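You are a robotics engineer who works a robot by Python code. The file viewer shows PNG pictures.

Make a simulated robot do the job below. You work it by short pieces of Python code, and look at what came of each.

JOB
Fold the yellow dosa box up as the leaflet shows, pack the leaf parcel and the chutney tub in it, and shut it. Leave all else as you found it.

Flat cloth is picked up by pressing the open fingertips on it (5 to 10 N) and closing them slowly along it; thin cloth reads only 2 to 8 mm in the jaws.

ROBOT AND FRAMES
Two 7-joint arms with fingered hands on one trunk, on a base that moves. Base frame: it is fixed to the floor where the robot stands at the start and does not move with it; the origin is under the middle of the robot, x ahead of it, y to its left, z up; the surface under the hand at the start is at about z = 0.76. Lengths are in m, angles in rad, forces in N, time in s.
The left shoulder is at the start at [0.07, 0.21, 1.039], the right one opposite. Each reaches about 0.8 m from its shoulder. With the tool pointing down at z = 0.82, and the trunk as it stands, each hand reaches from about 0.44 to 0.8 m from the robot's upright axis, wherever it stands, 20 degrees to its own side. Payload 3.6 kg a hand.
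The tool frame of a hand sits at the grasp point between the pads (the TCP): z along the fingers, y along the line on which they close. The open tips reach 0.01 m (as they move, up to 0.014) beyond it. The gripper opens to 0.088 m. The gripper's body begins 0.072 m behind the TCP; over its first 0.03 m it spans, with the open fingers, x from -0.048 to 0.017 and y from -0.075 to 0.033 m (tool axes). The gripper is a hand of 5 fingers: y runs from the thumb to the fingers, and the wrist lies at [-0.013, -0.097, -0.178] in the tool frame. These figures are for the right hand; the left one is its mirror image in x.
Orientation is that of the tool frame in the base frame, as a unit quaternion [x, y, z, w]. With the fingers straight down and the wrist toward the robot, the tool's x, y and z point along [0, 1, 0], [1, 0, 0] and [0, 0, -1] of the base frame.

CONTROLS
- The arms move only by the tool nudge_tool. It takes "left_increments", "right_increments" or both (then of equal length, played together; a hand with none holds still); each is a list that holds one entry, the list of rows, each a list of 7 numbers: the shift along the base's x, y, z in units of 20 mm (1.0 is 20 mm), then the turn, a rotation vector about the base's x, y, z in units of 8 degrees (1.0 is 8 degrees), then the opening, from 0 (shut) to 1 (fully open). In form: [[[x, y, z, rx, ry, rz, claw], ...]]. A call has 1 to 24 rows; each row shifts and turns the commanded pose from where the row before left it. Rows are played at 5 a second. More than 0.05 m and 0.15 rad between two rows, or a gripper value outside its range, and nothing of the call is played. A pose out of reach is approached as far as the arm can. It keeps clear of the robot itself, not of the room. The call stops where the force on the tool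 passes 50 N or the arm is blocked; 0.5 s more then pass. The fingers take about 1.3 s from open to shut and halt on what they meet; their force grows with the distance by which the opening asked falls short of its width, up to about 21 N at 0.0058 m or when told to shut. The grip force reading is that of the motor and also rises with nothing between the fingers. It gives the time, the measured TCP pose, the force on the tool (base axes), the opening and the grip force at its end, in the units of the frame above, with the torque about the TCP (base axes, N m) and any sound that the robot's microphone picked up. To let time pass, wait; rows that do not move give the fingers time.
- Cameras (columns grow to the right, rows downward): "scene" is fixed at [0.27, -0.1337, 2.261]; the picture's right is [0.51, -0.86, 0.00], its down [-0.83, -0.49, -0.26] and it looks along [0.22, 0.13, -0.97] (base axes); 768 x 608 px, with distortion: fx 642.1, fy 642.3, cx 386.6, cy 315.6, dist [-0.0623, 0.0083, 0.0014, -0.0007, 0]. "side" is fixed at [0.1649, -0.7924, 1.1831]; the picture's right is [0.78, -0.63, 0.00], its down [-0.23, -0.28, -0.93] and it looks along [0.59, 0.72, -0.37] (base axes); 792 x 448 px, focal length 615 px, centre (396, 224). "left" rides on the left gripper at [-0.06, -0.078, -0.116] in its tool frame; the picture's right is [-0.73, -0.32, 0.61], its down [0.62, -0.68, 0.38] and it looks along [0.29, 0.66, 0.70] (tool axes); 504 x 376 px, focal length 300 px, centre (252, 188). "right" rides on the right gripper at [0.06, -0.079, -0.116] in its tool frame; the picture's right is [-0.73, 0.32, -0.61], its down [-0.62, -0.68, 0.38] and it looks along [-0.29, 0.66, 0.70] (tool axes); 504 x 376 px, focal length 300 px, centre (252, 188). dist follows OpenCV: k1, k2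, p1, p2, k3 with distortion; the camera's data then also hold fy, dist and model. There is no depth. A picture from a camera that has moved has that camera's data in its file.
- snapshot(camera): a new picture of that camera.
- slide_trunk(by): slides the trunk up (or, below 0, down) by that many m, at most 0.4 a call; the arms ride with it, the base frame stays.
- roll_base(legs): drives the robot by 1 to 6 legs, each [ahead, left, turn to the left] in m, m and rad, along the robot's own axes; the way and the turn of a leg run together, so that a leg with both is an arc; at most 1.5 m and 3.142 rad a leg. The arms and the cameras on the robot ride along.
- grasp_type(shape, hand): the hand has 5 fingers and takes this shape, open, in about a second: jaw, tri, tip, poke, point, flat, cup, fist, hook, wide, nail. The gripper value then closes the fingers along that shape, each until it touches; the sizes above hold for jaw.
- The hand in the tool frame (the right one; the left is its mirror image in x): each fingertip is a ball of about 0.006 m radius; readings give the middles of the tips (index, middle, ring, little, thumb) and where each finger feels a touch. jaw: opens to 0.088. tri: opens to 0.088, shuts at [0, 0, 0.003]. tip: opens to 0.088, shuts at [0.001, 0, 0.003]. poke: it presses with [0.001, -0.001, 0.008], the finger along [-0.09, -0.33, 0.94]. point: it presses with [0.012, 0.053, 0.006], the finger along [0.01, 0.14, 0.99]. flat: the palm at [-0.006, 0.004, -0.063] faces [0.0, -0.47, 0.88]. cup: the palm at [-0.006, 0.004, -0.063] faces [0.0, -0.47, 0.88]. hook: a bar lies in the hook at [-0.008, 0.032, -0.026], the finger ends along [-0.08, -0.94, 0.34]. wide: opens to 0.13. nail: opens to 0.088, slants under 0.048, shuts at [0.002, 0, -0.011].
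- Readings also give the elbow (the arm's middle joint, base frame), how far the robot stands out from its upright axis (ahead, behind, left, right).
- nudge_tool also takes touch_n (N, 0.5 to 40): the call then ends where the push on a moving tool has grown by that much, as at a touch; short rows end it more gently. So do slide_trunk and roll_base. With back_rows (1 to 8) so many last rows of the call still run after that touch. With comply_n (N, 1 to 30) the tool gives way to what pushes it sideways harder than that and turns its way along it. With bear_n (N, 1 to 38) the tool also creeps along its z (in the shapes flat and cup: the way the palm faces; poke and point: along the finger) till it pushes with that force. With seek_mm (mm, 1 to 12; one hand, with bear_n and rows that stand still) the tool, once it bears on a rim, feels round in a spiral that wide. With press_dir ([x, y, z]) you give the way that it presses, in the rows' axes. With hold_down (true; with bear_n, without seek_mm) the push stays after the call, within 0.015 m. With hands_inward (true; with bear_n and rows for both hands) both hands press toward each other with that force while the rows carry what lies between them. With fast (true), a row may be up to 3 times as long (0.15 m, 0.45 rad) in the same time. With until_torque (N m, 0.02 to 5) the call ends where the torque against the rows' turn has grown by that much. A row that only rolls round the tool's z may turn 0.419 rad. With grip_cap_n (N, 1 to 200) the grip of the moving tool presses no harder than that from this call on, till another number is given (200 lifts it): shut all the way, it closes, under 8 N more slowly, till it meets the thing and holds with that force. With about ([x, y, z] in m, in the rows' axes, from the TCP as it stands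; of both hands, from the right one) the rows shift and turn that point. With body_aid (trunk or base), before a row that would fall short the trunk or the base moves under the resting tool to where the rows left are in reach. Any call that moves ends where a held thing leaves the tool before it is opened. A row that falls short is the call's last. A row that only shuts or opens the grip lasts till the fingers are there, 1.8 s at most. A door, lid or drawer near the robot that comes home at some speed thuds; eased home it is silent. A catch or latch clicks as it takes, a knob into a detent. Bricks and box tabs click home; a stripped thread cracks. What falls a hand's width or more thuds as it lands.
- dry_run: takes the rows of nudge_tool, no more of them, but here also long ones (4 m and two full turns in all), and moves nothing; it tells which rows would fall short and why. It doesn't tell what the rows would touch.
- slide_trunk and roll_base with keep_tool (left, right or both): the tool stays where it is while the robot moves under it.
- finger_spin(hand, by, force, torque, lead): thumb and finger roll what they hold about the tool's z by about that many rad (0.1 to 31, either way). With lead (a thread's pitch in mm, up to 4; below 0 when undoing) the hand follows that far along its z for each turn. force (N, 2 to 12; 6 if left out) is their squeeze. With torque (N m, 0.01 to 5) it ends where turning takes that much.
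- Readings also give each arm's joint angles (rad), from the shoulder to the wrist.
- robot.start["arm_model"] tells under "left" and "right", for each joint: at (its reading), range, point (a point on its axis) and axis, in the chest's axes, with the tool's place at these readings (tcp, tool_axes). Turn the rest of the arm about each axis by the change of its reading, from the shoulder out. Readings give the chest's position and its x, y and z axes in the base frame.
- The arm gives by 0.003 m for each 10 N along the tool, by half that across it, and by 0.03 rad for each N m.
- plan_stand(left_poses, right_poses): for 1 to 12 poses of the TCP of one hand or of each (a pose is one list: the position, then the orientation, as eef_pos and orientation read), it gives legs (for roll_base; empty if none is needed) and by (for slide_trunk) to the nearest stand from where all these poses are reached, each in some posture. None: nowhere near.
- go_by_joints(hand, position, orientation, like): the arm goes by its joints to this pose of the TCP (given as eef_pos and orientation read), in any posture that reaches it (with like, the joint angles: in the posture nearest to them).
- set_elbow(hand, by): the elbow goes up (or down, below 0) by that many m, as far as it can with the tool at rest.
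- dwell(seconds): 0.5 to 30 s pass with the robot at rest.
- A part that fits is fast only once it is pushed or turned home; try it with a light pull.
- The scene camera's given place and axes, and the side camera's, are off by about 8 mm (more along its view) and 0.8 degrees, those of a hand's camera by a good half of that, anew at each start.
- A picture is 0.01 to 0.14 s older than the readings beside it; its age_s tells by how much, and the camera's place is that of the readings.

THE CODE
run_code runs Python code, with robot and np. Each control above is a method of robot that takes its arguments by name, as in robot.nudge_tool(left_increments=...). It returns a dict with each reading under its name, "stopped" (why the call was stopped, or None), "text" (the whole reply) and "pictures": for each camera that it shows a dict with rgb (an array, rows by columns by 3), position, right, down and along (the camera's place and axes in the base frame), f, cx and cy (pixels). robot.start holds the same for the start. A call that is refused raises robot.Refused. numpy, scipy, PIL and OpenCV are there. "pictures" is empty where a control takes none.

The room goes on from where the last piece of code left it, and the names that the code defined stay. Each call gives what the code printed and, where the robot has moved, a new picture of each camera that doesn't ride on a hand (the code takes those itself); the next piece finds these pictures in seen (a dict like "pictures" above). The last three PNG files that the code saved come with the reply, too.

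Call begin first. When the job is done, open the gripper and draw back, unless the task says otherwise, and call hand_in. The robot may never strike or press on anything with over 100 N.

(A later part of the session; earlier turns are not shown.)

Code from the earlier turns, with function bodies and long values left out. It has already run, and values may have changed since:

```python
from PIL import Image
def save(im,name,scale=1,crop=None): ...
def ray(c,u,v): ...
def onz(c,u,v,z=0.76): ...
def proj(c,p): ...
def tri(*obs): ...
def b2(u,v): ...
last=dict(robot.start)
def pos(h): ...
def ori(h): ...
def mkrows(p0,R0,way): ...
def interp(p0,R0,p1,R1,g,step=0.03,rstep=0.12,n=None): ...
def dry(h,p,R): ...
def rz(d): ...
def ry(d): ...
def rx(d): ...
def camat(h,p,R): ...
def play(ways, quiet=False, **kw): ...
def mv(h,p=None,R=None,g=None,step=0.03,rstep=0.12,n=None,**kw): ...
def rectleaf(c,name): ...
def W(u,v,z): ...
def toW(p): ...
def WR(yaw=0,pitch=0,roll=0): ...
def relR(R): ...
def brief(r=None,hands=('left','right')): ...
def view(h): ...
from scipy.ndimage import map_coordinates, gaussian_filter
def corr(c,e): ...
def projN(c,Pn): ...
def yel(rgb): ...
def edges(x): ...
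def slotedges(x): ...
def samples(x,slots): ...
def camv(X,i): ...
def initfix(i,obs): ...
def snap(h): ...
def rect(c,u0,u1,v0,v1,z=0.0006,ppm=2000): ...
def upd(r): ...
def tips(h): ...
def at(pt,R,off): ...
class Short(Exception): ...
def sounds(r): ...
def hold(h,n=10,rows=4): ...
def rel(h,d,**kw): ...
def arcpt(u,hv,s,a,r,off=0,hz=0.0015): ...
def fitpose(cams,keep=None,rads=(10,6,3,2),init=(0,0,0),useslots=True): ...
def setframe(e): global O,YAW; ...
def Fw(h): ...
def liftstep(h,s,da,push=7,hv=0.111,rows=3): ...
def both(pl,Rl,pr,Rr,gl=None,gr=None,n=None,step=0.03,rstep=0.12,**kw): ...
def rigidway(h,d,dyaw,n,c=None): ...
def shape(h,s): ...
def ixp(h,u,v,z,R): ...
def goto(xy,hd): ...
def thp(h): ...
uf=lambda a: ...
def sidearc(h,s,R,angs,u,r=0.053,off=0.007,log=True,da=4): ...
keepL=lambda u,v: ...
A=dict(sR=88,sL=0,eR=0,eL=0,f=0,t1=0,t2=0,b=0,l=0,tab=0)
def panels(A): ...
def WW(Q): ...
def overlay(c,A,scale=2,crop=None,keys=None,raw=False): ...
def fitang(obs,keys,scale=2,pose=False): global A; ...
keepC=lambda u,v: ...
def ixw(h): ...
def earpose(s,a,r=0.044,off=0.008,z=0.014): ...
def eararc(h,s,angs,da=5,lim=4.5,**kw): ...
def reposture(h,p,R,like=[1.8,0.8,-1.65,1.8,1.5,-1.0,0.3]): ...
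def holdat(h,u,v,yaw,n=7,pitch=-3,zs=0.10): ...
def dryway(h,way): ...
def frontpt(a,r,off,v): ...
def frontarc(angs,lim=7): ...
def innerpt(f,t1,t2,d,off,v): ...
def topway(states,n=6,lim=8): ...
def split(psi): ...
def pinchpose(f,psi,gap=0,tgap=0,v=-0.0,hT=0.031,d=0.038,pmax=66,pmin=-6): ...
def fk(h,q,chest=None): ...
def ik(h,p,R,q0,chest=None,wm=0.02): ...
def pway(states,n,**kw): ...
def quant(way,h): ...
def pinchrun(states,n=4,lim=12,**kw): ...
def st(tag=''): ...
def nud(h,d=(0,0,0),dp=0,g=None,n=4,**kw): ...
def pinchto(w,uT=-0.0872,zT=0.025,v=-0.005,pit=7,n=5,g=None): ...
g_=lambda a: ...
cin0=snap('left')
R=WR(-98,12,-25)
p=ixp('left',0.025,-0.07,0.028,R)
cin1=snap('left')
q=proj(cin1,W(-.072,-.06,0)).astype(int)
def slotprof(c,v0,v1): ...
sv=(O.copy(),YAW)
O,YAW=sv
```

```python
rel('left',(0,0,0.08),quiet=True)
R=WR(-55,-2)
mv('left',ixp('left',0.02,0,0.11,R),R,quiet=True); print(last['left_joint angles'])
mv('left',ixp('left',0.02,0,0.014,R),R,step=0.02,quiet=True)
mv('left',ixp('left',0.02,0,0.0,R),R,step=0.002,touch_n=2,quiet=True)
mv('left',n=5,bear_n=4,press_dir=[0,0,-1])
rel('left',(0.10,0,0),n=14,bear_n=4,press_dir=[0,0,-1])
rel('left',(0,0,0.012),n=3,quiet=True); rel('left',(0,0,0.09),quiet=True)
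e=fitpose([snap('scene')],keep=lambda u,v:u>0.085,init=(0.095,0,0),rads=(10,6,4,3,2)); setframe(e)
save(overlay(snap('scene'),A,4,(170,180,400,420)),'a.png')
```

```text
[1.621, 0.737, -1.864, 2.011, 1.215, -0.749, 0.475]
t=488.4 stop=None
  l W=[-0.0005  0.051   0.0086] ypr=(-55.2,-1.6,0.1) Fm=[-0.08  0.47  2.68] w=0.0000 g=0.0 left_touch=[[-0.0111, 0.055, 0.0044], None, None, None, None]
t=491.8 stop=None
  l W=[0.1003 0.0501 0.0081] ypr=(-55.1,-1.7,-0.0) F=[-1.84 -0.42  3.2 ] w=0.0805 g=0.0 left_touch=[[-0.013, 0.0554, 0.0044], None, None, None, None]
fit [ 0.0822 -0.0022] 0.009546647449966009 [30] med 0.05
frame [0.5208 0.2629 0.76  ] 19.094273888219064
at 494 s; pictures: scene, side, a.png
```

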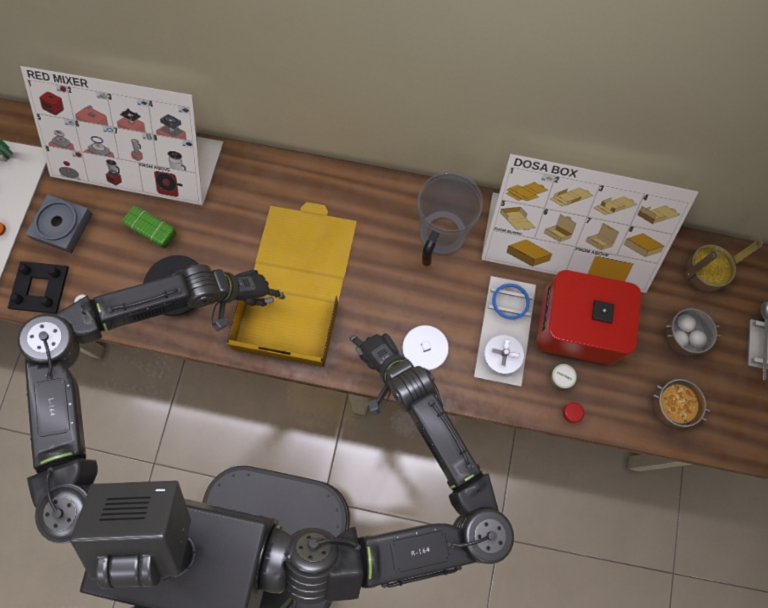

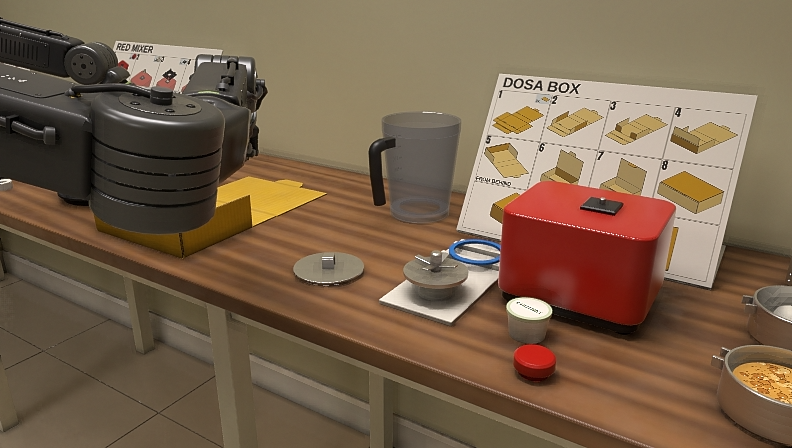

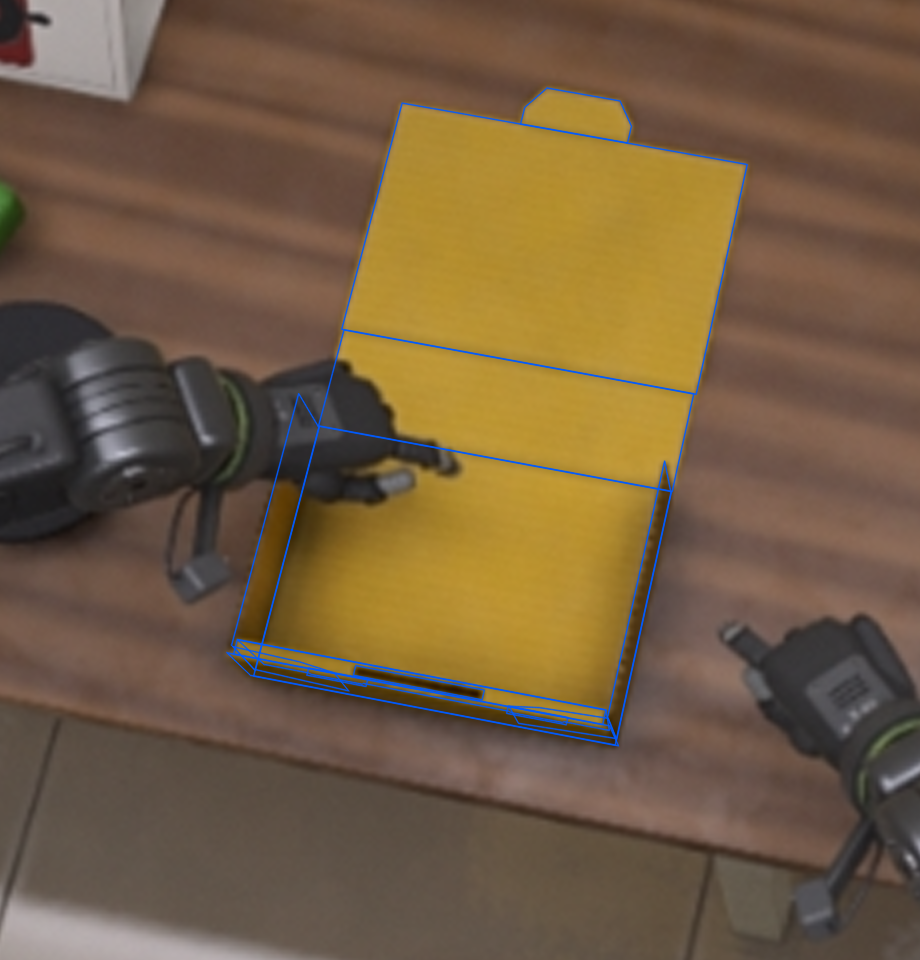

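```python
mv('right',W(-0.10,-0.14,0.15),WR(25,5),quiet=True)
shape('right','jaw'); mv('right',g=0.4,n=5,quiet=True)
reposture('right',W(-0.078,-0.065,0.12),WR(0,-6),like=[1.6,0.5,-2.0,1.9,0.8,-1.1,1.6])
dryway('right',[(W(-0.078,-0.065,0.06),WR(0,p_),0.4) for p_ in (-6,0,6,12,18,24)])
R=WR(-95,5,-22); p=ixp('left',-0.05,-0.005,0.012,R); c=camat('left',p,R)
print(toW(c['position']),proj(c,W(-.072,.06,0)).round(),'wrist',toW(p+R.apply([0.013,-0.097,-0.178])),'palm',toW(p+R.apply([0.0,-0.044,-0.08])))
dryway('left',[(p+[0,0,0.09],R,1),(p,R,1)])
```

```text
right jaw [[0.005, 0.0491, 0.0021], [-0.0098, 0.0469, 0.0039], [-0.0224, 0.0436, 0.0017], [-0.0363, 0.0385, -0.0117], [0.0014, -0.0461, 0.0026]]
[1.82, 0.545, -2.018, 2.065, 1.03, -1.192, 1.674] None
  dry: every row is in reach
[-0.0437  0.1362  0.1257] [331. 232.] wrist [0.0483 0.1526 0.1541] palm [-0.0038  0.0956  0.0727]
  dry: every row is in reach
at 500 s; pictures: scene, side
```

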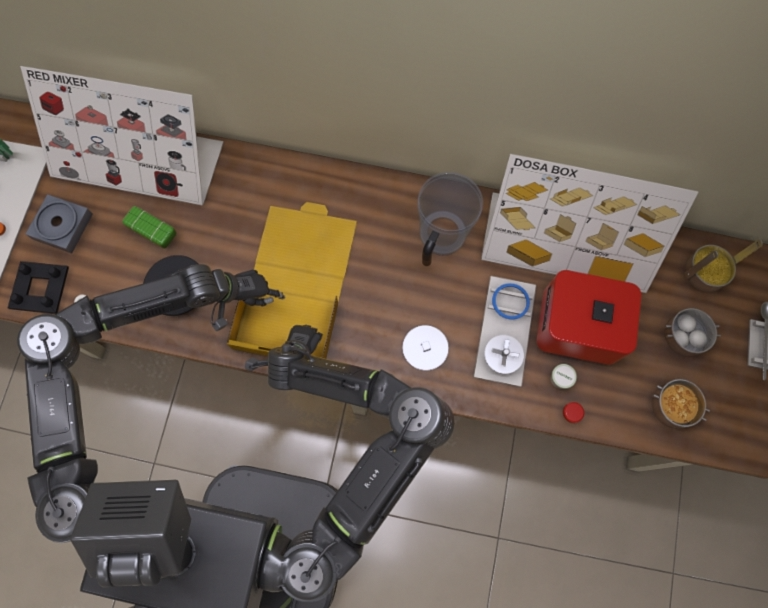

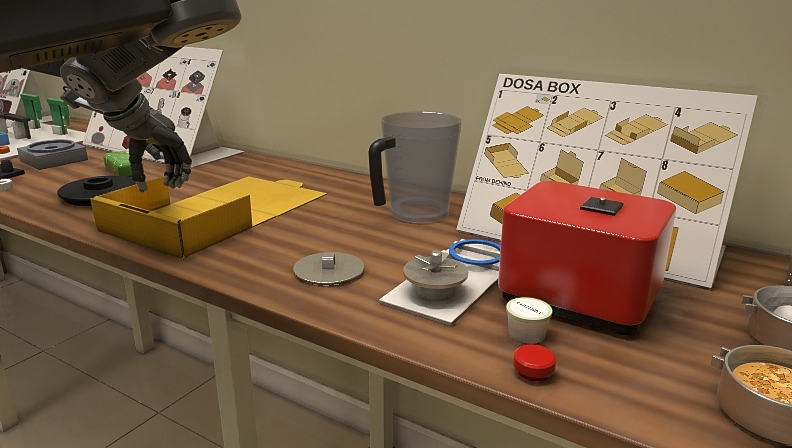

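```python
R=WR(0,-5)
mv('right',W(-0.078,-0.065,0.080),R,quiet=True)
mv('right',W(-0.078,-0.065,0.060),R,step=0.005,touch_n=2)
mv('right',g=0.0,n=6,grip_cap_n=12); mv('right',n=3,quiet=True); st(); print(last.get('right_touch'))
Rl=WR(-95,0,-22)
mv('left',ixp('left',-0.045,-0.01,0.11,Rl),Rl,quiet=True)
mv('left',ixp('left',-0.05,-0.01,0.03,Rl),Rl,step=0.015,quiet=True)
mv('left',ixp('left',-0.055,-0.01,0.0115,Rl),Rl,step=0.004,touch_n=2)
cl=snap('left'); save(overlay(cl,A,keys=['slotL','slotR','t2']),'a.png'); print(tips('left')); brief()
```

```text
t=502.4 stop=None
  r W=[-0.0776 -0.0639  0.0591] ypr=(0.1,-5.2,0.1) F=[-1.07  0.58 -1.  ] w=0.0362 g=0.1
t=504.8 stop=None
  r W=[-0.0778 -0.0639  0.0591] ypr=(0.3,-4.9,0.2) Fm=[-0.1  -0.16  0.05] w=0.0037 g=11.6 right_touch=[[0.0041, 0.0015, 0.0041], [-0.009, 0.0019, 0.0035], [-0.0234, 0.0011, 0.0003], None, [-0.0004, -0.0098, 0.0015]]
 T [-0.0914 -0.0633  0.0569] M [-0.0724 -0.0731  0.055 ] [-0.1  0.1 -0.1] w 0.0035 g 12.1 L [-0.1 -0.3 -0.2] None
[[0.0038, 0.0018, 0.0038], [-0.0097, 0.0021, 0.0044], [-0.0233, 0.0002, 0.0007], None, [-0.0014, -0.0107, 0.0026]]
t=510.9 stop=None
  l W=[-0.0398  0.0398  0.0079] ypr=(-94.9,-0.2,-21.8) F=[-0.69  0.45 -0.1 ] w=0.0000 g=0.0
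[[-0.055  -0.0104  0.0126]
 [-0.0146  0.0438  0.0498]
 [ 0.0002  0.0443  0.0491]
 [ 0.0098  0.0436  0.0483]
 [-0.0467  0.0144  0.0346]]
t=510.9 stop=None
  l W=[-0.0398  0.0398  0.0079] ypr=(-94.9,-0.2,-21.8) F=[-0.69  0.45 -0.1 ] w=0.0000 g=0.0
  r W=[-0.0777 -0.064   0.0593] ypr=(0.0,-5.1,0.2) F=[ 1.2  -0.52 -0.1 ] w=0.0014 g=11.8 right_touch=[[0.0047, 0.0018, 0.0041], [-0.0096, 0.002, 0.004], None, None, [-0.0004, -0.0099, 0.0026]]
at 511 s; pictures: scene, side, a.png
```

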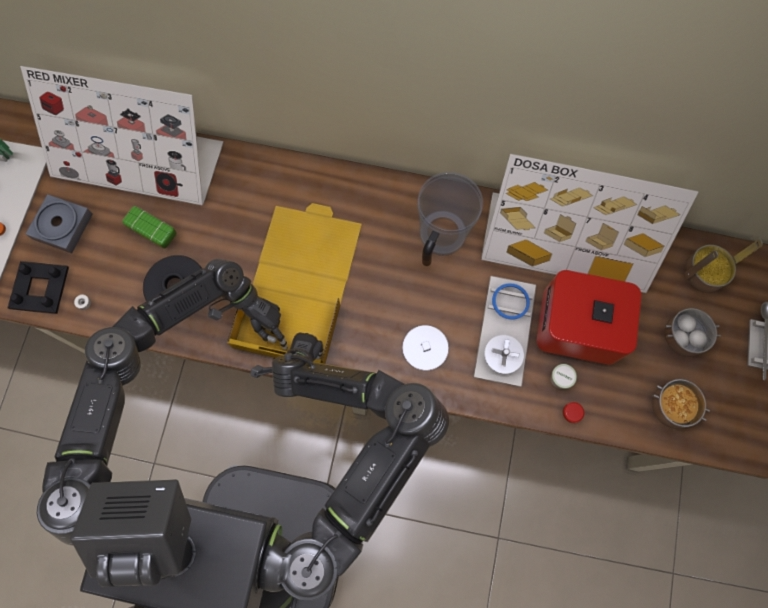

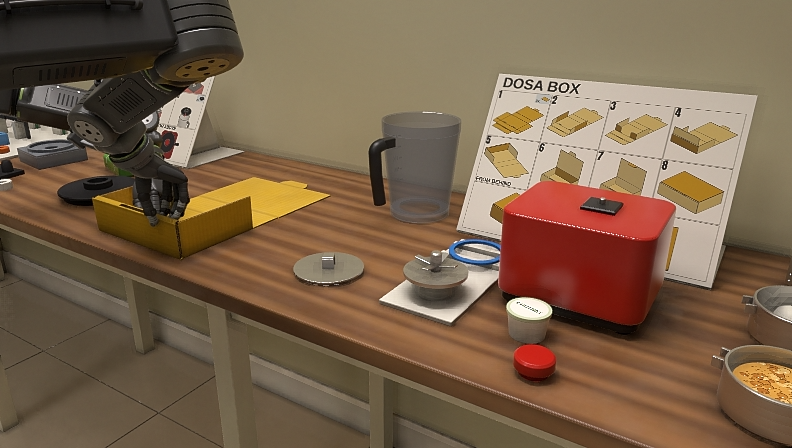

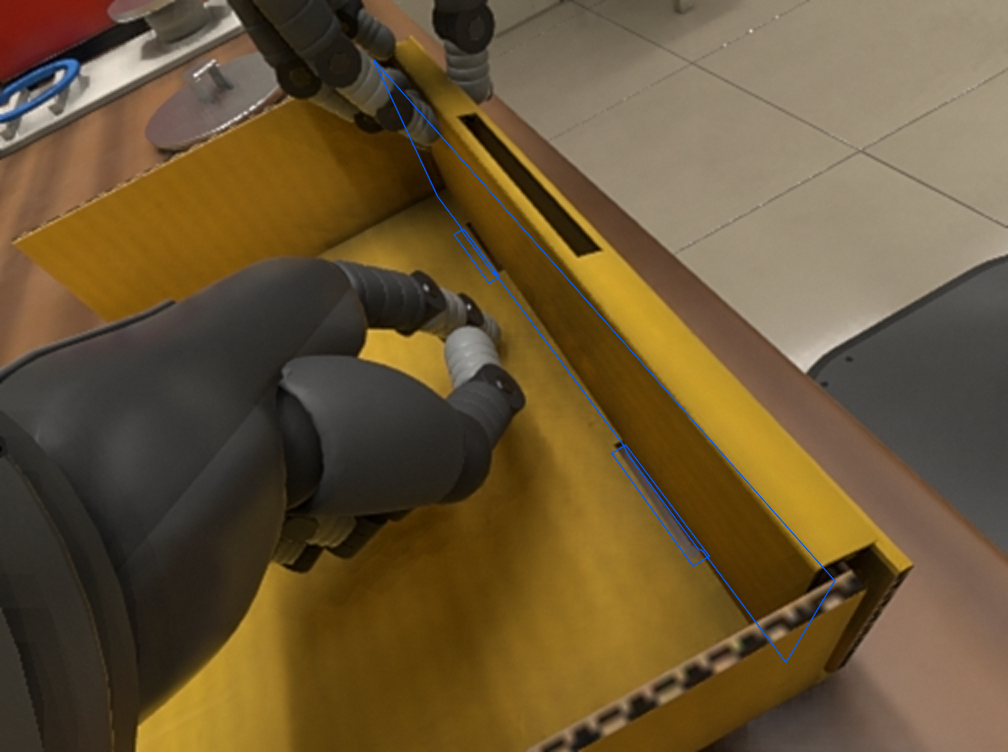

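```python
e=fitpose([snap('scene')],keep=lambda u,v:u>0.085,init=(0,0,np.radians(-2)),rads=(8,6,4,3,2)); setframe(e)
def slotview(c=None,show=True):
    c=c or snap('left')
    us=np.arange(-0.082,-0.060,0.0001);vs=np.linspace(0.05,0.072,25);U,V=np.meshgrid(us,vs,indexing='ij')
    uv=projN(c,WW(np.c_[U.ravel(),V.ravel(),np.full(U.size,0.0006)])); ch=lambda k:map_coordinates(c['rgb'][...,k].astype(float),[uv[:,1],uv[:,0]],order=1).reshape(U.shape).mean(1)
    b=ch(2)/ch(0); k=b.argmax(); lo=np.median(b[:20]); hi=np.median(b[-20:])
    i0=k
    while i0>0 and b[i0]>(b[k]+lo)/2:i0-=1
    i1=k
    while i1<len(b)-1 and b[i1]>(b[k]+hi)/2:i1+=1
    print('  tab face %.4f slot inner %.4f gap %.1f mm peak %.2f | finger u %.4f  finger-slot %.1f'%(us[i0],us[i1],(us[i1]-us[i0])*1e3,b[k],ixw('left')[0],(ixw('left')[0]-us[i1])*1e3))
    return g_(rect(c,-0.09,-0.055,0.035,0.09,ppm=9000))
ims=[slotview()]
r=rel('left',(-0.014,0,0),step=0.001,touch_n=1.5); print(ixw('left'))
ims.append(slotview())
Image.fromarray(np.hstack(ims)).save('a.png'); save(overlay(snap('left'),A,keys=['slotL','slotR']),'b.png')
```

```text
fit [-0.0009 -0.0032] -1.9776839298554574 [35] med 0.04
frame [0.521  0.2596 0.76  ] 17.116589958363605
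  tab face -0.0743 slot inner -0.0718 gap 2.5 mm peak 0.76 | finger u -0.0538  finger-slot 18.0
t=515.2 stop=stopped in row 14 (left hand): the force on the tool changed by as much as was asked; the commanded pose now lies on the row's line, as far along as the tool got
  l W=[-0.0562  0.042   0.0068] ypr=(-92.8,-0.3,-21.8) F=[ 1.02 -0.42  0.  ] w=0.0807 g=0.1 left_touch=[[-0.0144, 0.057, 0.0037], None, None, None, None]
[-0.0695 -0.0112  0.0118]
  tab face -0.0769 slot inner -0.0741 gap 2.8 mm peak 0.80 | finger u -0.0695  finger-slot 4.6
at 515 s; pictures: scene, side, a.png, b.png
```

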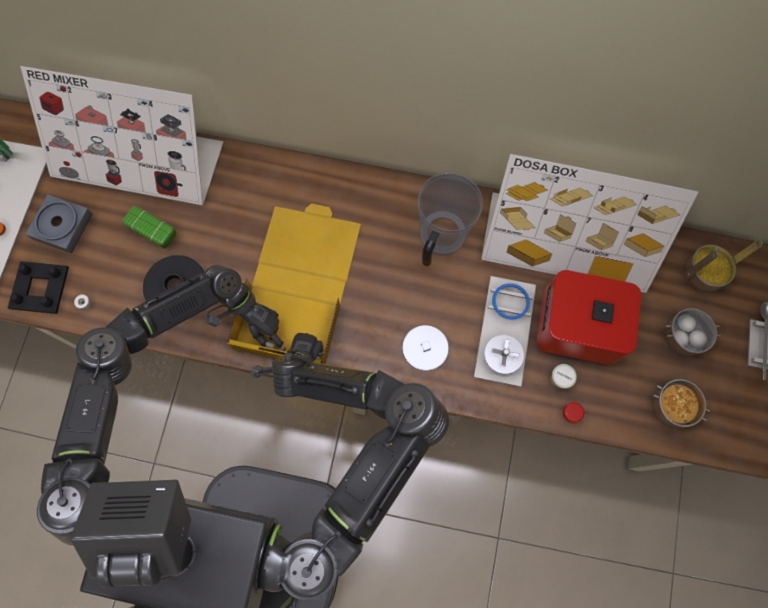

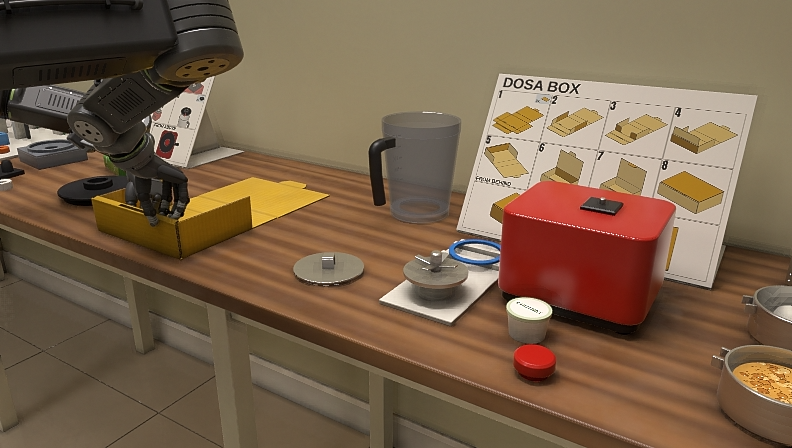

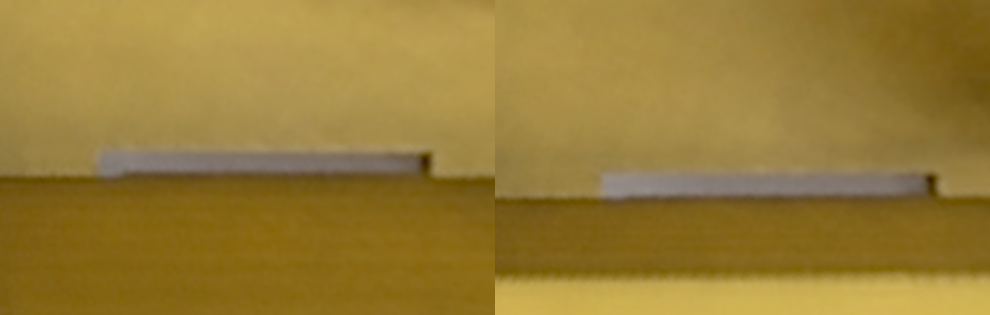

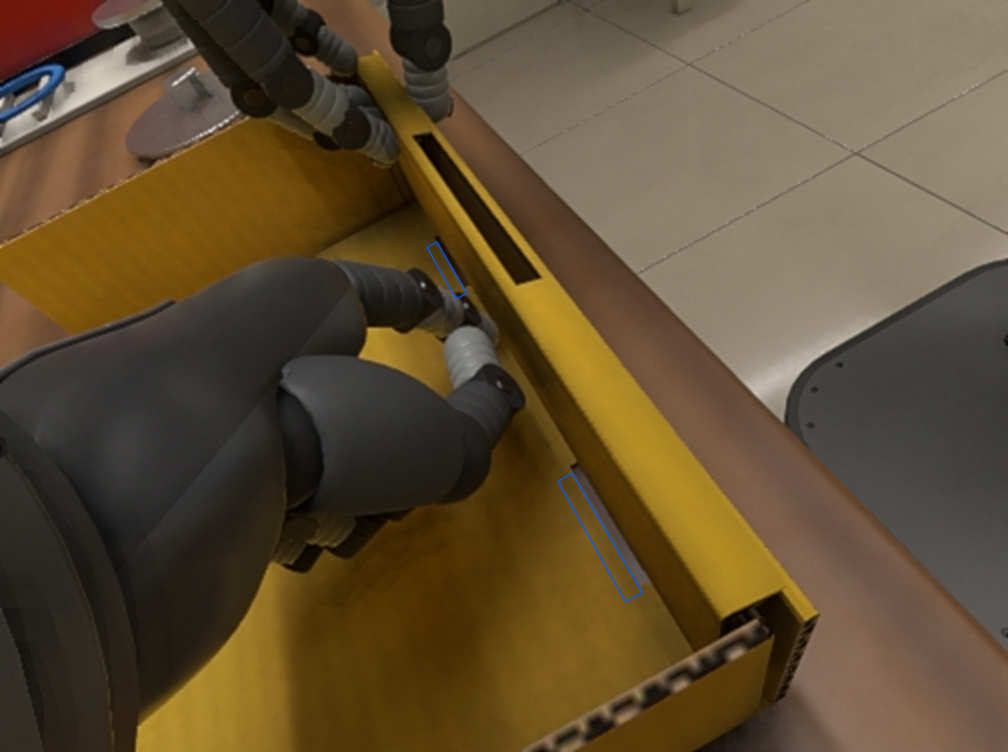

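```python
def fs():
    c=snap('left')
    us=np.arange(-0.084,-0.060,0.0001);vs=np.linspace(0.05,0.072,25);U,V=np.meshgrid(us,vs,indexing='ij')
    uv=projN(c,WW(np.c_[U.ravel(),V.ravel(),np.full(U.size,0.0006)])); ch=lambda k:map_coordinates(c['rgb'][...,k].astype(float),[uv[:,1],uv[:,0]],order=1).reshape(U.shape).mean(1)
    b=ch(2)/ch(0); k=b.argmax(); hi=np.median(b[-20:]); i1=k
    while i1<len(b)-1 and b[i1]>(b[k]+hi)/2:i1+=1
    return (ixw('left')[0]-us[i1])*1e3
for i in range(5):
    d=fs(); print('finger-slot',round(d,1))
    if abs(d-6.1)<0.45: break
    nud('left',(np.clip((6.1-d)*1e-3*0.8,-.002,.002),0,0),n=2)
ims=[slotview()]
r=rel('left',(0,0,-0.008),step=0.001,touch_n=1.5); ims.append(slotview())
hold('left',5,6); ims.append(slotview()); st()
Image.fromarray(np.hstack(ims)).save('a.png'); save(overlay(snap('left'),A,4,(200,100,350,320),raw=True),'b.png')
```

```text
finger-slot 4.6
finger-slot 5.5
finger-slot 6.2
  tab face -0.0770 slot inner -0.0743 gap 2.7 mm peak 0.80 | finger u -0.0681  finger-slot 6.2
t=519.0 stop=stopped in row 5 (left hand): the force on the tool changed by as much as was asked; the commanded pose now lies on the row's line, as far along as the tool got
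  l W=[-0.0542  0.0428  0.0043] ypr=(-92.9,-0.3,-21.9) F=[-0.89  0.17  0.4 ] w=0.0000 g=0.0 left_touch=[[-0.0103, 0.0531, 0.0051], None, None, None, None]
  tab face -0.0754 slot inner -0.0727 gap 2.7 mm peak 0.78 | finger u -0.0676  finger-slot 5.1
t=520.5 stop=None
  l W=[-0.0533  0.0418  0.0035] ypr=(-93.0,0.2,-21.9) Fm=[0.57 1.07 3.54] w=0.0000 g=0.2 left_touch=[[-0.0089, 0.0576, 0.0039], None, None, None, None]
  tab face -0.0775 slot inner -0.0748 gap 2.7 mm peak 0.77 | finger u -0.0667  finger-slot 8.1
 T [-0.0892 -0.0634  0.057 ] M [-0.0696 -0.0735  0.0543] [ 0.2 -0.2  0.2] w 0.0025 g 11.4 L [0.6 1.1 3.5] None
at 521 s; pictures: scene, side, a.png, b.png
```

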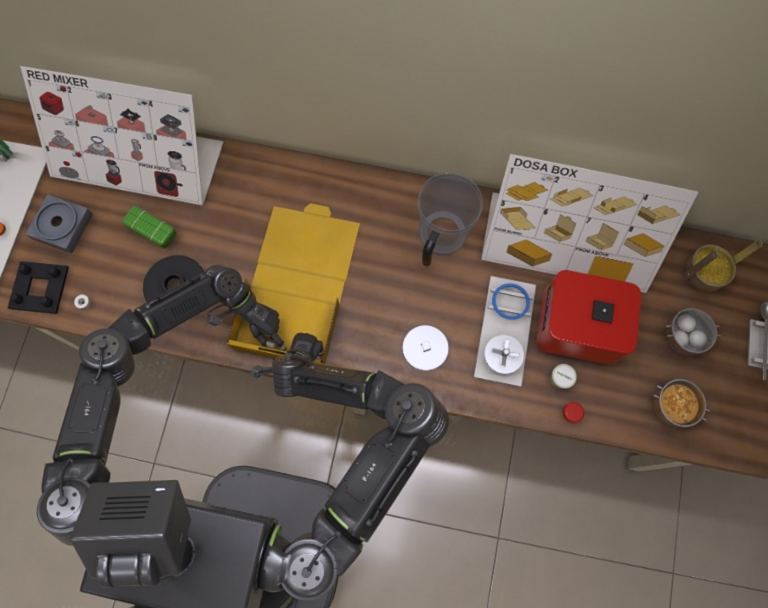

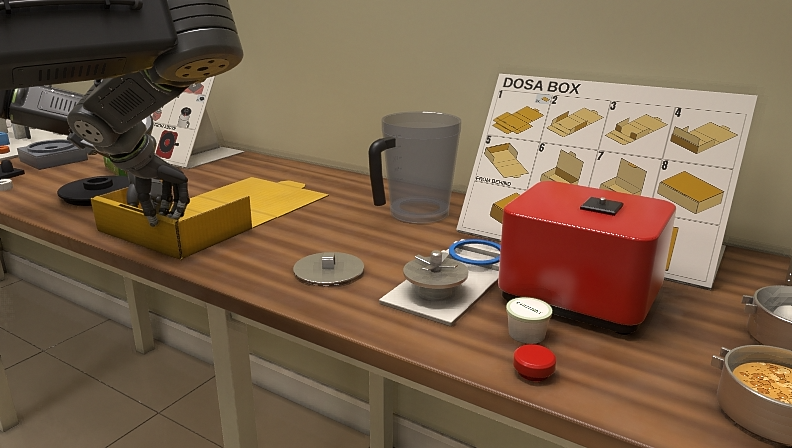

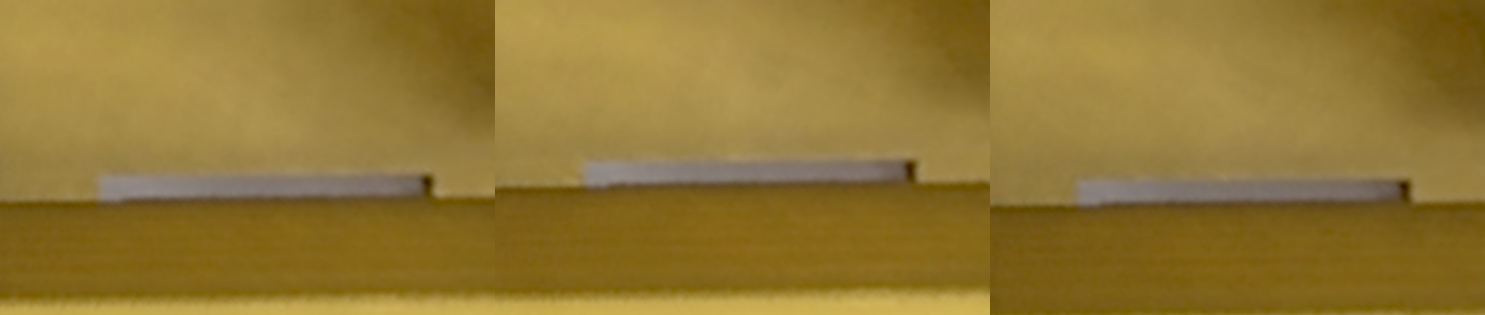

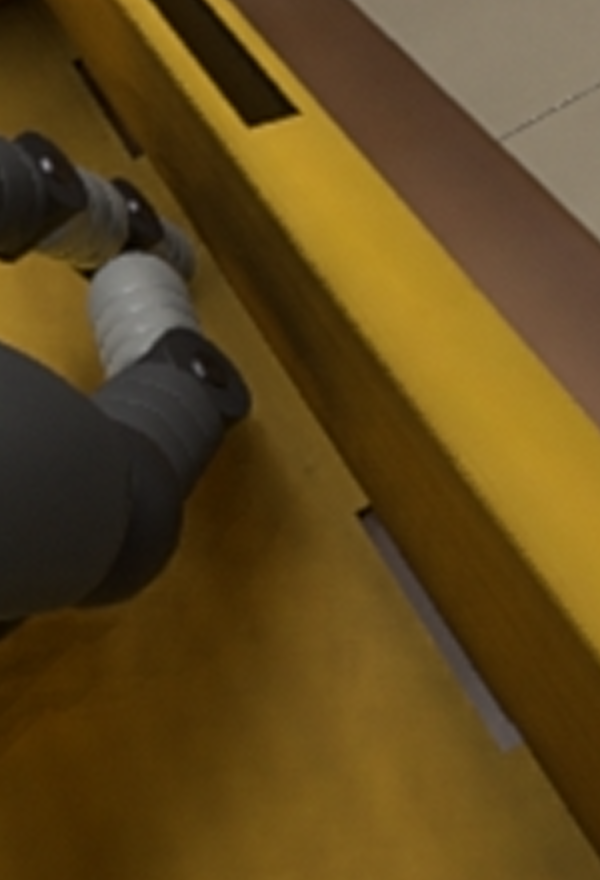

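```python
def tipview(c=None):
    c=c or snap('left'); q=ixw('left'); return g_(rect(c,-0.088,-0.055,q[1]-0.02,q[1]+0.035,z=0.004,ppm=9000))
ims=[tipview()]
nud('left',(0,0,0.004),n=3); ims.append(tipview())
r=rel('left',(-0.006,0,0),step=0.001,touch_n=1.5); ims.append(tipview())
r=rel('left',(0.0003,0,-0.007),step=0.001,touch_n=1.5)
hold('left',5,6); ims.append(tipview()); slotview(); st()
Image.fromarray(np.vstack([np.hstack([i[:290,:490] for i in ims[:2]]),np.hstack([i[:290,:490] for i in ims[2:]])])).save('a.png')
```

```text
t=523.5 stop=stopped in row 5 (left hand): the force on the tool changed by as much as was asked; the commanded pose now lies on the row's line, as far along as the tool got
  l W=[-0.0565  0.0432  0.0055] ypr=(-93.0,0.0,-22.1) F=[ 2.04 -0.52 -0.4 ] w=0.0805 g=0.0 left_touch=[[-0.014, 0.0561, 0.0044], None, None, None, None]
t=524.7 stop=stopped in row 4 (left hand): the force on the tool changed by as much as was asked; the commanded pose now lies on the row's line, as far along as the tool got
  l W=[-0.0554  0.0428  0.0037] ypr=(-92.8,0.0,-22.1) F=[ 1.45  0.29 -0.5 ] w=0.0002 g=0.0 left_touch=[[-0.0141, 0.0544, 0.0045], None, None, None, None]
t=526.5 stop=None
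  l W=[-0.0558  0.0421  0.0025] ypr=(-93.1,0.5,-22.1) Fm=[1.6  1.45 3.73] w=0.0002 g=0.0 left_touch=[[-0.0111, 0.0571, 0.0036], None, None, None, None]
  tab face -0.0772 slot inner -0.0743 gap 2.9 mm peak 0.79 | finger u -0.0690  finger-slot 5.3
 T [-0.0895 -0.0636  0.0569] M [-0.0704 -0.074   0.0545] [-1.1 -0.7  0.1] w 0.0027 g 12.2 L [1.6 1.5 3.7] None
at 526 s; pictures: scene, side, a.png
```

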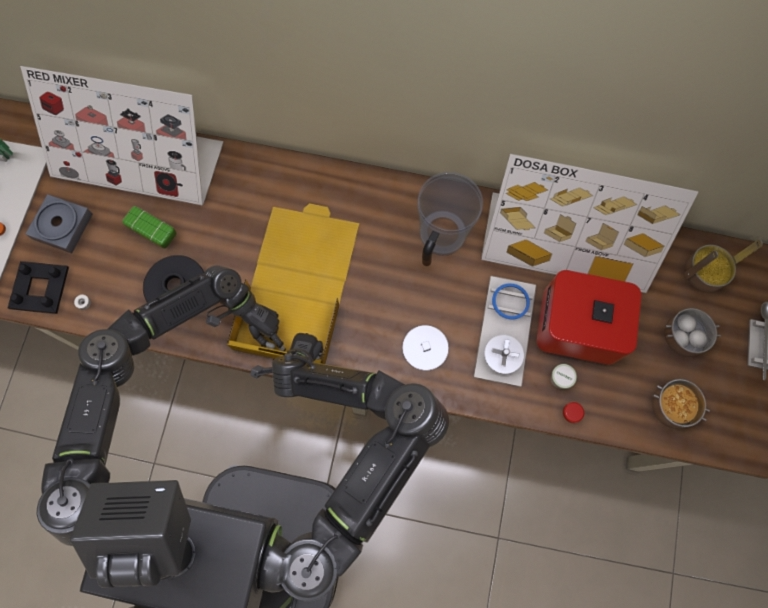

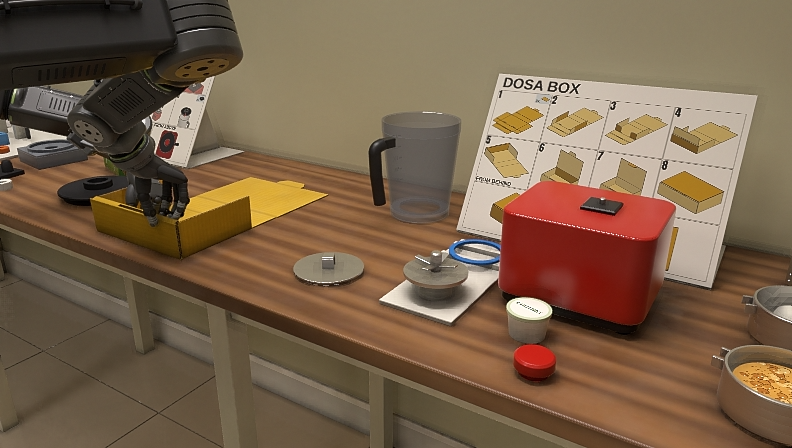

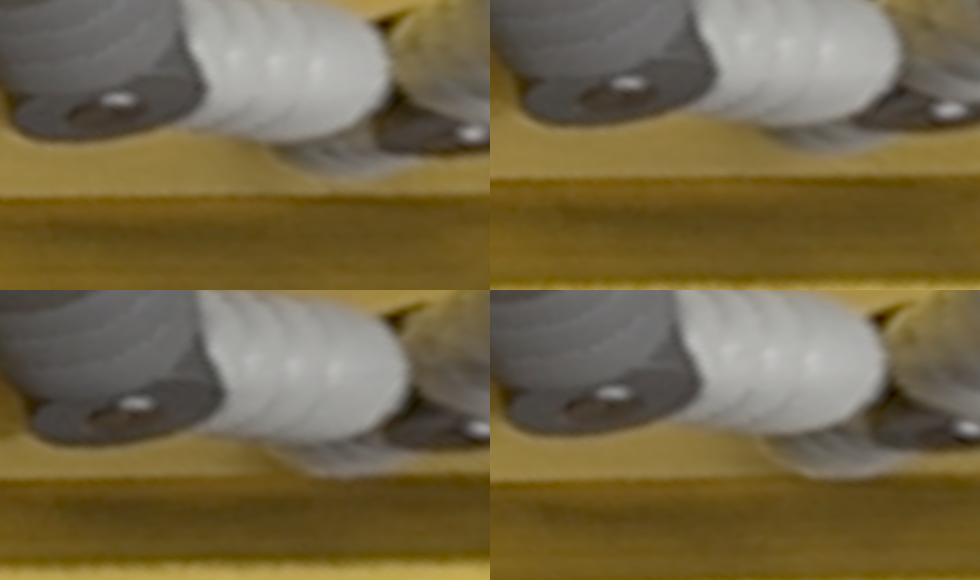

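```python
def lmove(du):
    rel('left',(du,0,0),n=4,bear_n=5,hold_down=True,press_dir=[0,0,-1],quiet=True)
lmove(0.003); ims=[tipview()]; slotview(); st()
for i in range(3):
    nud('right',(0,0,0),5,grip_cap_n=14); st(); slotview(); print(last.get('right_touch'))
    ims.append(tipview())
Image.fromarray(np.vstack([np.hstack([i[:290,:490] for i in ims[:2]]),np.hstack([i[:290,:490] for i in ims[2:]])])).save('a.png')
save(snap('left'),'b.png',2)
```

```text
tab face -0.0764 slot inner -0.0736 gap 2.8 mm peak 0.78 | finger u -0.0687  finger-slot 4.9
 T [-0.0893 -0.0636  0.0569] M [-0.0702 -0.074   0.0545] [-0.3 -1.3 -0.3] w 0.0027 g 12.5 L [-0.1  1.3  4.9] None
 T [-0.0889 -0.0649  0.0575] M [-0.0703 -0.072   0.0565] [ 0.4 -0.9  0. ] w 0.0010 g 14.0 L [-1.1  0.1  5.2] None
  tab face -0.0743 slot inner -0.0716 gap 2.7 mm peak 0.79 | finger u -0.0681  finger-slot 3.5
[[0.004, 0.0013, 0.0044], [-0.0079, 0.0022, 0.0036], [-0.0229, 0.0002, -0.0008], None, [-0.0011, -0.0101, 0.0033]]
 T [-0.0875 -0.0651  0.0563] M [-0.0701 -0.0722  0.057 ] [-1.4 -0.8  1.5] w 0.0014 g 14.2 L [-0.7 -0.5  4.9] None
  tab face -0.0751 slot inner -0.0723 gap 2.8 mm peak 0.79 | finger u -0.0680  finger-slot 4.3
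[[0.0067, 0.0024, 0.0028], [-0.0082, 0.0012, 0.004], [-0.0234, 0.0003, -0.0006], None, [-0.0015, -0.0094, 0.0023]]
 T [-0.0873 -0.064   0.0549] M [-0.0699 -0.0709  0.0571] [-0.4 -2.   4.1] w 0.0020 g 14.0 L [ 0.1 -0.1  5.1] None
  tab face -0.0748 slot inner -0.0720 gap 2.8 mm peak 0.80 | finger u -0.0678  finger-slot 4.2
[[0.0042, 0.0029, 0.0033], [-0.0084, 0.0017, 0.0031], [-0.0225, 0.0023, -0.0003], [-0.0389, -0.0004, -0.0047], [-0.0003, -0.0099, 0.0032]]
at 532 s; pictures: scene, side, a.png, b.png
```

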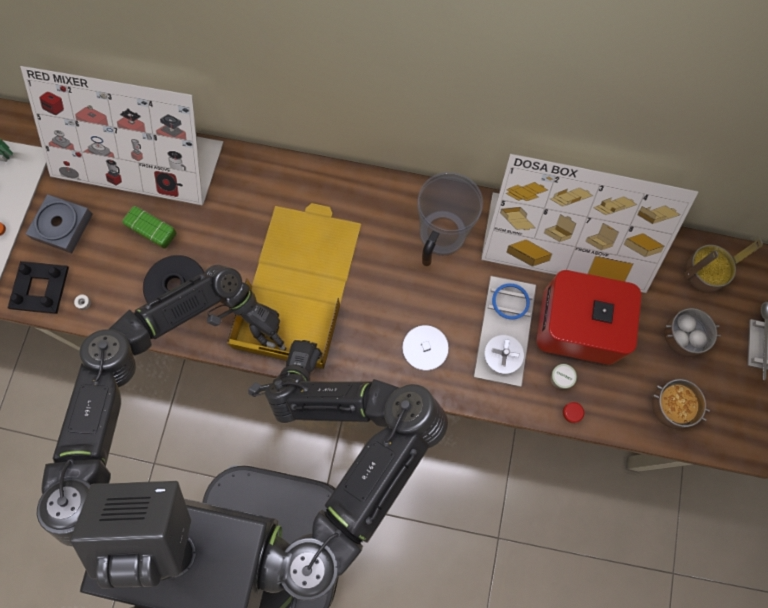

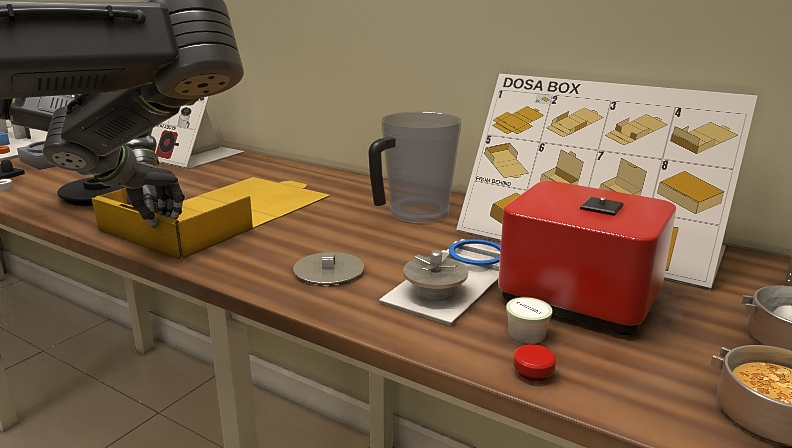

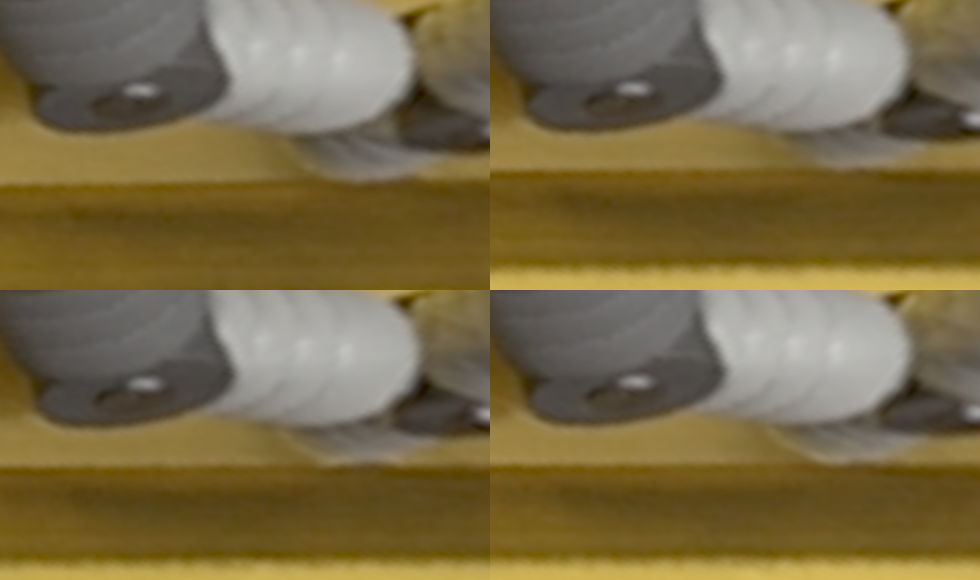

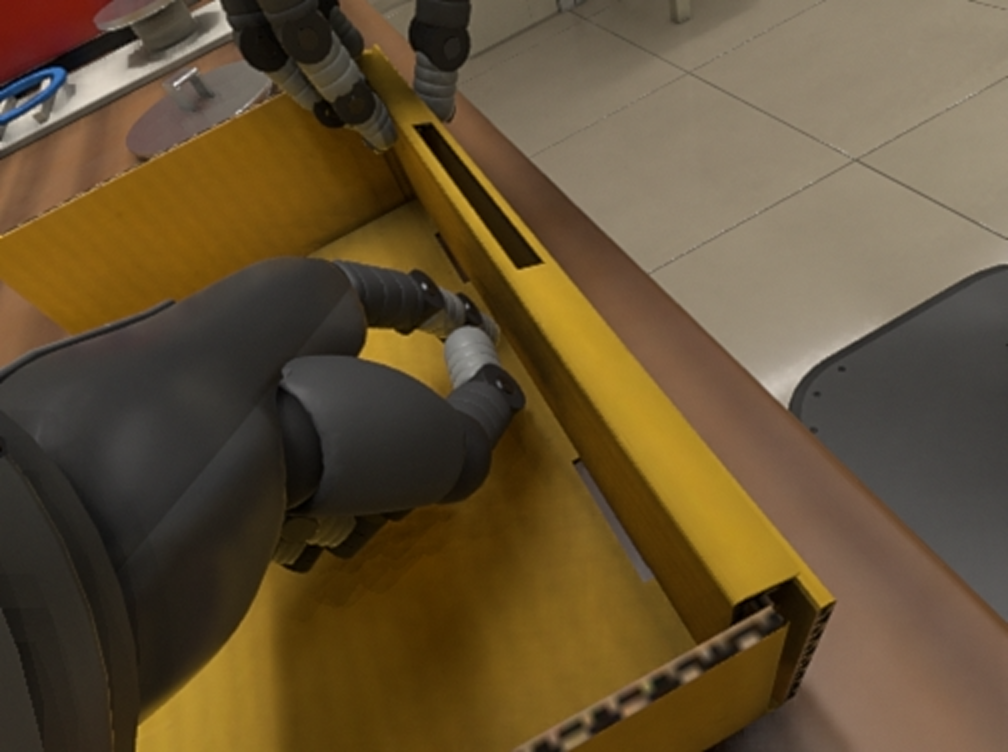

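```python
def tq(h): return rz(-YAW).apply(last[h+'_torque'])
nud('right',(0,0.002,0.001),0); st(); print(tq('right'),last.get('right_touch'))
ims=[]
nud('left',(0.0005,0,0.004),n=3); ims.append(tipview()); slotview()
for i in range(4):
    d=fs(); print('finger-slot',round(d,1))
    if abs(d-6.0)<0.45: break
    nud('left',(np.clip((6.0-d)*1e-3*0.8,-.002,.002),0,0),n=2)
ims.append(tipview()); slotview(); st(); print(tq('right'),last.get('left_touch'),last.get('right_touch'))
Image.fromarray(np.hstack([i[:290,:490] for i in ims[:2]])).save('a.png')
```

```text
T [-0.0866 -0.0643  0.0562] M [-0.0687 -0.0729  0.0583] [-0.8 -2.3  1.3] w 0.0013 g 14.2 L [0.  0.7 4.8] None
[-0.0661  0.125   0.14  ] [[0.0038, 0.0011, 0.0027], [-0.011, 0.0025, 0.0034], [-0.0235, 0.0022, -0.0015], [-0.0394, -0.0004, -0.0052], [-0.001, -0.0099, 0.0025]]
  tab face -0.0703 slot inner -0.0676 gap 2.7 mm peak 0.79 | finger u -0.0660  finger-slot 1.6
finger-slot 1.6
finger-slot 1.1
finger-slot 2.0
finger-slot 4.3
  tab face -0.0664 slot inner -0.0636 gap 2.8 mm peak 0.76 | finger u -0.0579  finger-slot 5.7
 T [-0.0874 -0.0627  0.0565] M [-0.0698 -0.0714  0.0578] [-0.1  1.   1.5] w 0.0013 g 13.8 L [ 0.1 -0.  -0.1] None
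[0.0331 0.0735 0.    ] None [[0.0038, 0.0033, 0.0028], [-0.0102, 0.001, 0.003], [-0.023, 0.0016, -0.001], None, [-0.0004, -0.0092, 0.0024]]
at 540 s; pictures: scene, side, a.png
```

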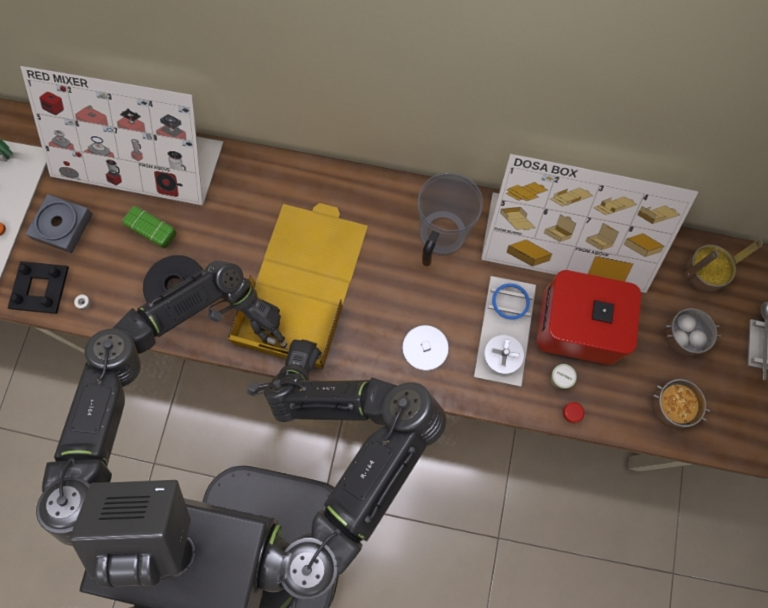

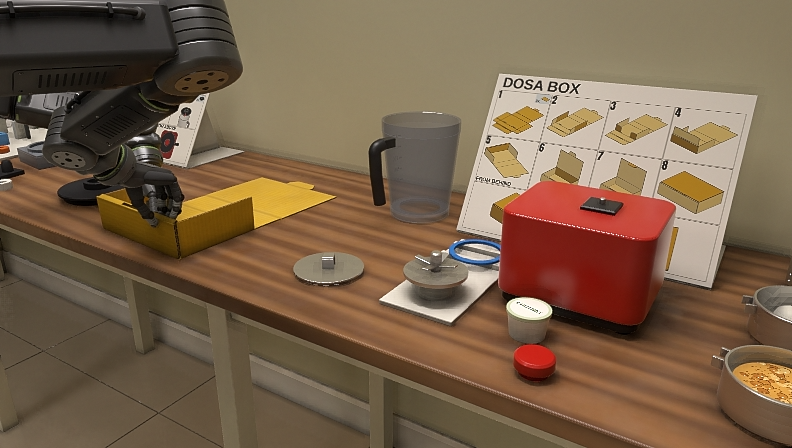

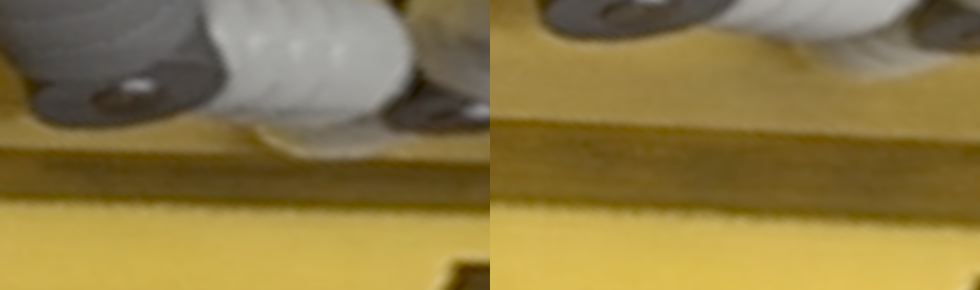

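```python
nud('right',(0,0,-0.0005),-8); mv('right',g=0.3,n=5,quiet=True); rel('right',(0,0,0.025),quiet=True)
e=fitpose([snap('scene')],keep=lambda u,v:u>0.085,init=(0,0,np.radians(-3)),rads=(10,8,6,4,3,2)); setframe(e)
print(ixw('left')); slotview()
Rl=WR(-95,0,-17)
q=ixw('left'); mv('left',ixp('left',-0.061,-0.008,0.012,Rl),Rl,step=0.003,quiet=True)
for i in range(6):
    d=fs(); print('finger-slot',round(d,1),ixw('left'))
    if abs(d-6.0)<0.4: break
    nud('left',(np.clip((6.0-d)*1e-3*0.7,-.002,.002),0,0),n=2)
ims=[tipview()]
r=rel('left',(0,0,-0.008),step=0.001,touch_n=1.5); slotview(); ims.append(tipview())
hold('left',12,8); slotview(); ims.append(tipview())
Image.fromarray(np.hstack([i[:290,:490] for i in ims])).save('a.png'); save(snap('left'),'b.png',2)
```

```text
fit [ 0.001  -0.0029] -3.2529509510652637 [35] med 0.04
frame [0.5228 0.2572 0.76  ] 13.86363900729834
[-0.0585 -0.0104  0.0109]
  tab face -0.0625 slot inner -0.0615 gap 1.0 mm peak 0.31 | finger u -0.0585  finger-slot 3.0
finger-slot 3.9 [-0.0628 -0.0082  0.0124]
finger-slot 4.1 [-0.0614 -0.0087  0.0111]
finger-slot 5.2 [-0.058  -0.0064  0.0101]
finger-slot 4.8 [-0.0574 -0.0079  0.0093]
finger-slot 4.8 [-0.0574 -0.0079  0.0093]
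finger-slot 6.3 [-0.0574 -0.0089  0.0127]
t=552.9 stop=stopped in row 5 (left hand): the force on the tool changed by as much as was asked; the commanded pose now lies on the row's line, as far along as the tool got
  l W=[-0.0408  0.0447  0.004 ] ypr=(-95.3,0.3,-16.5) F=[ 0.95 -0.75 -0.1 ] w=0.0809 g=0.1 left_touch=[[-0.0101, 0.0525, 0.0051], None, None, None, None]
  tab face -0.0633 slot inner -0.0622 gap 1.1 mm peak 0.29 | finger u -0.0567  finger-slot 5.5
t=554.7 stop=None
  l W=[-0.0406  0.0444  0.0028] ypr=(-95.5,1.4,-16.7) Fm=[1.2  2.94 8.97] w=0.0000 g=0.0 left_touch=[[-0.0095, 0.0579, 0.0041], None, None, None, None]
  tab face -0.0636 slot inner -0.0625 gap 1.1 mm peak 0.29 | finger u -0.0563  finger-slot 6.2
at 555 s; pictures: scene, side, a.png, b.png
```

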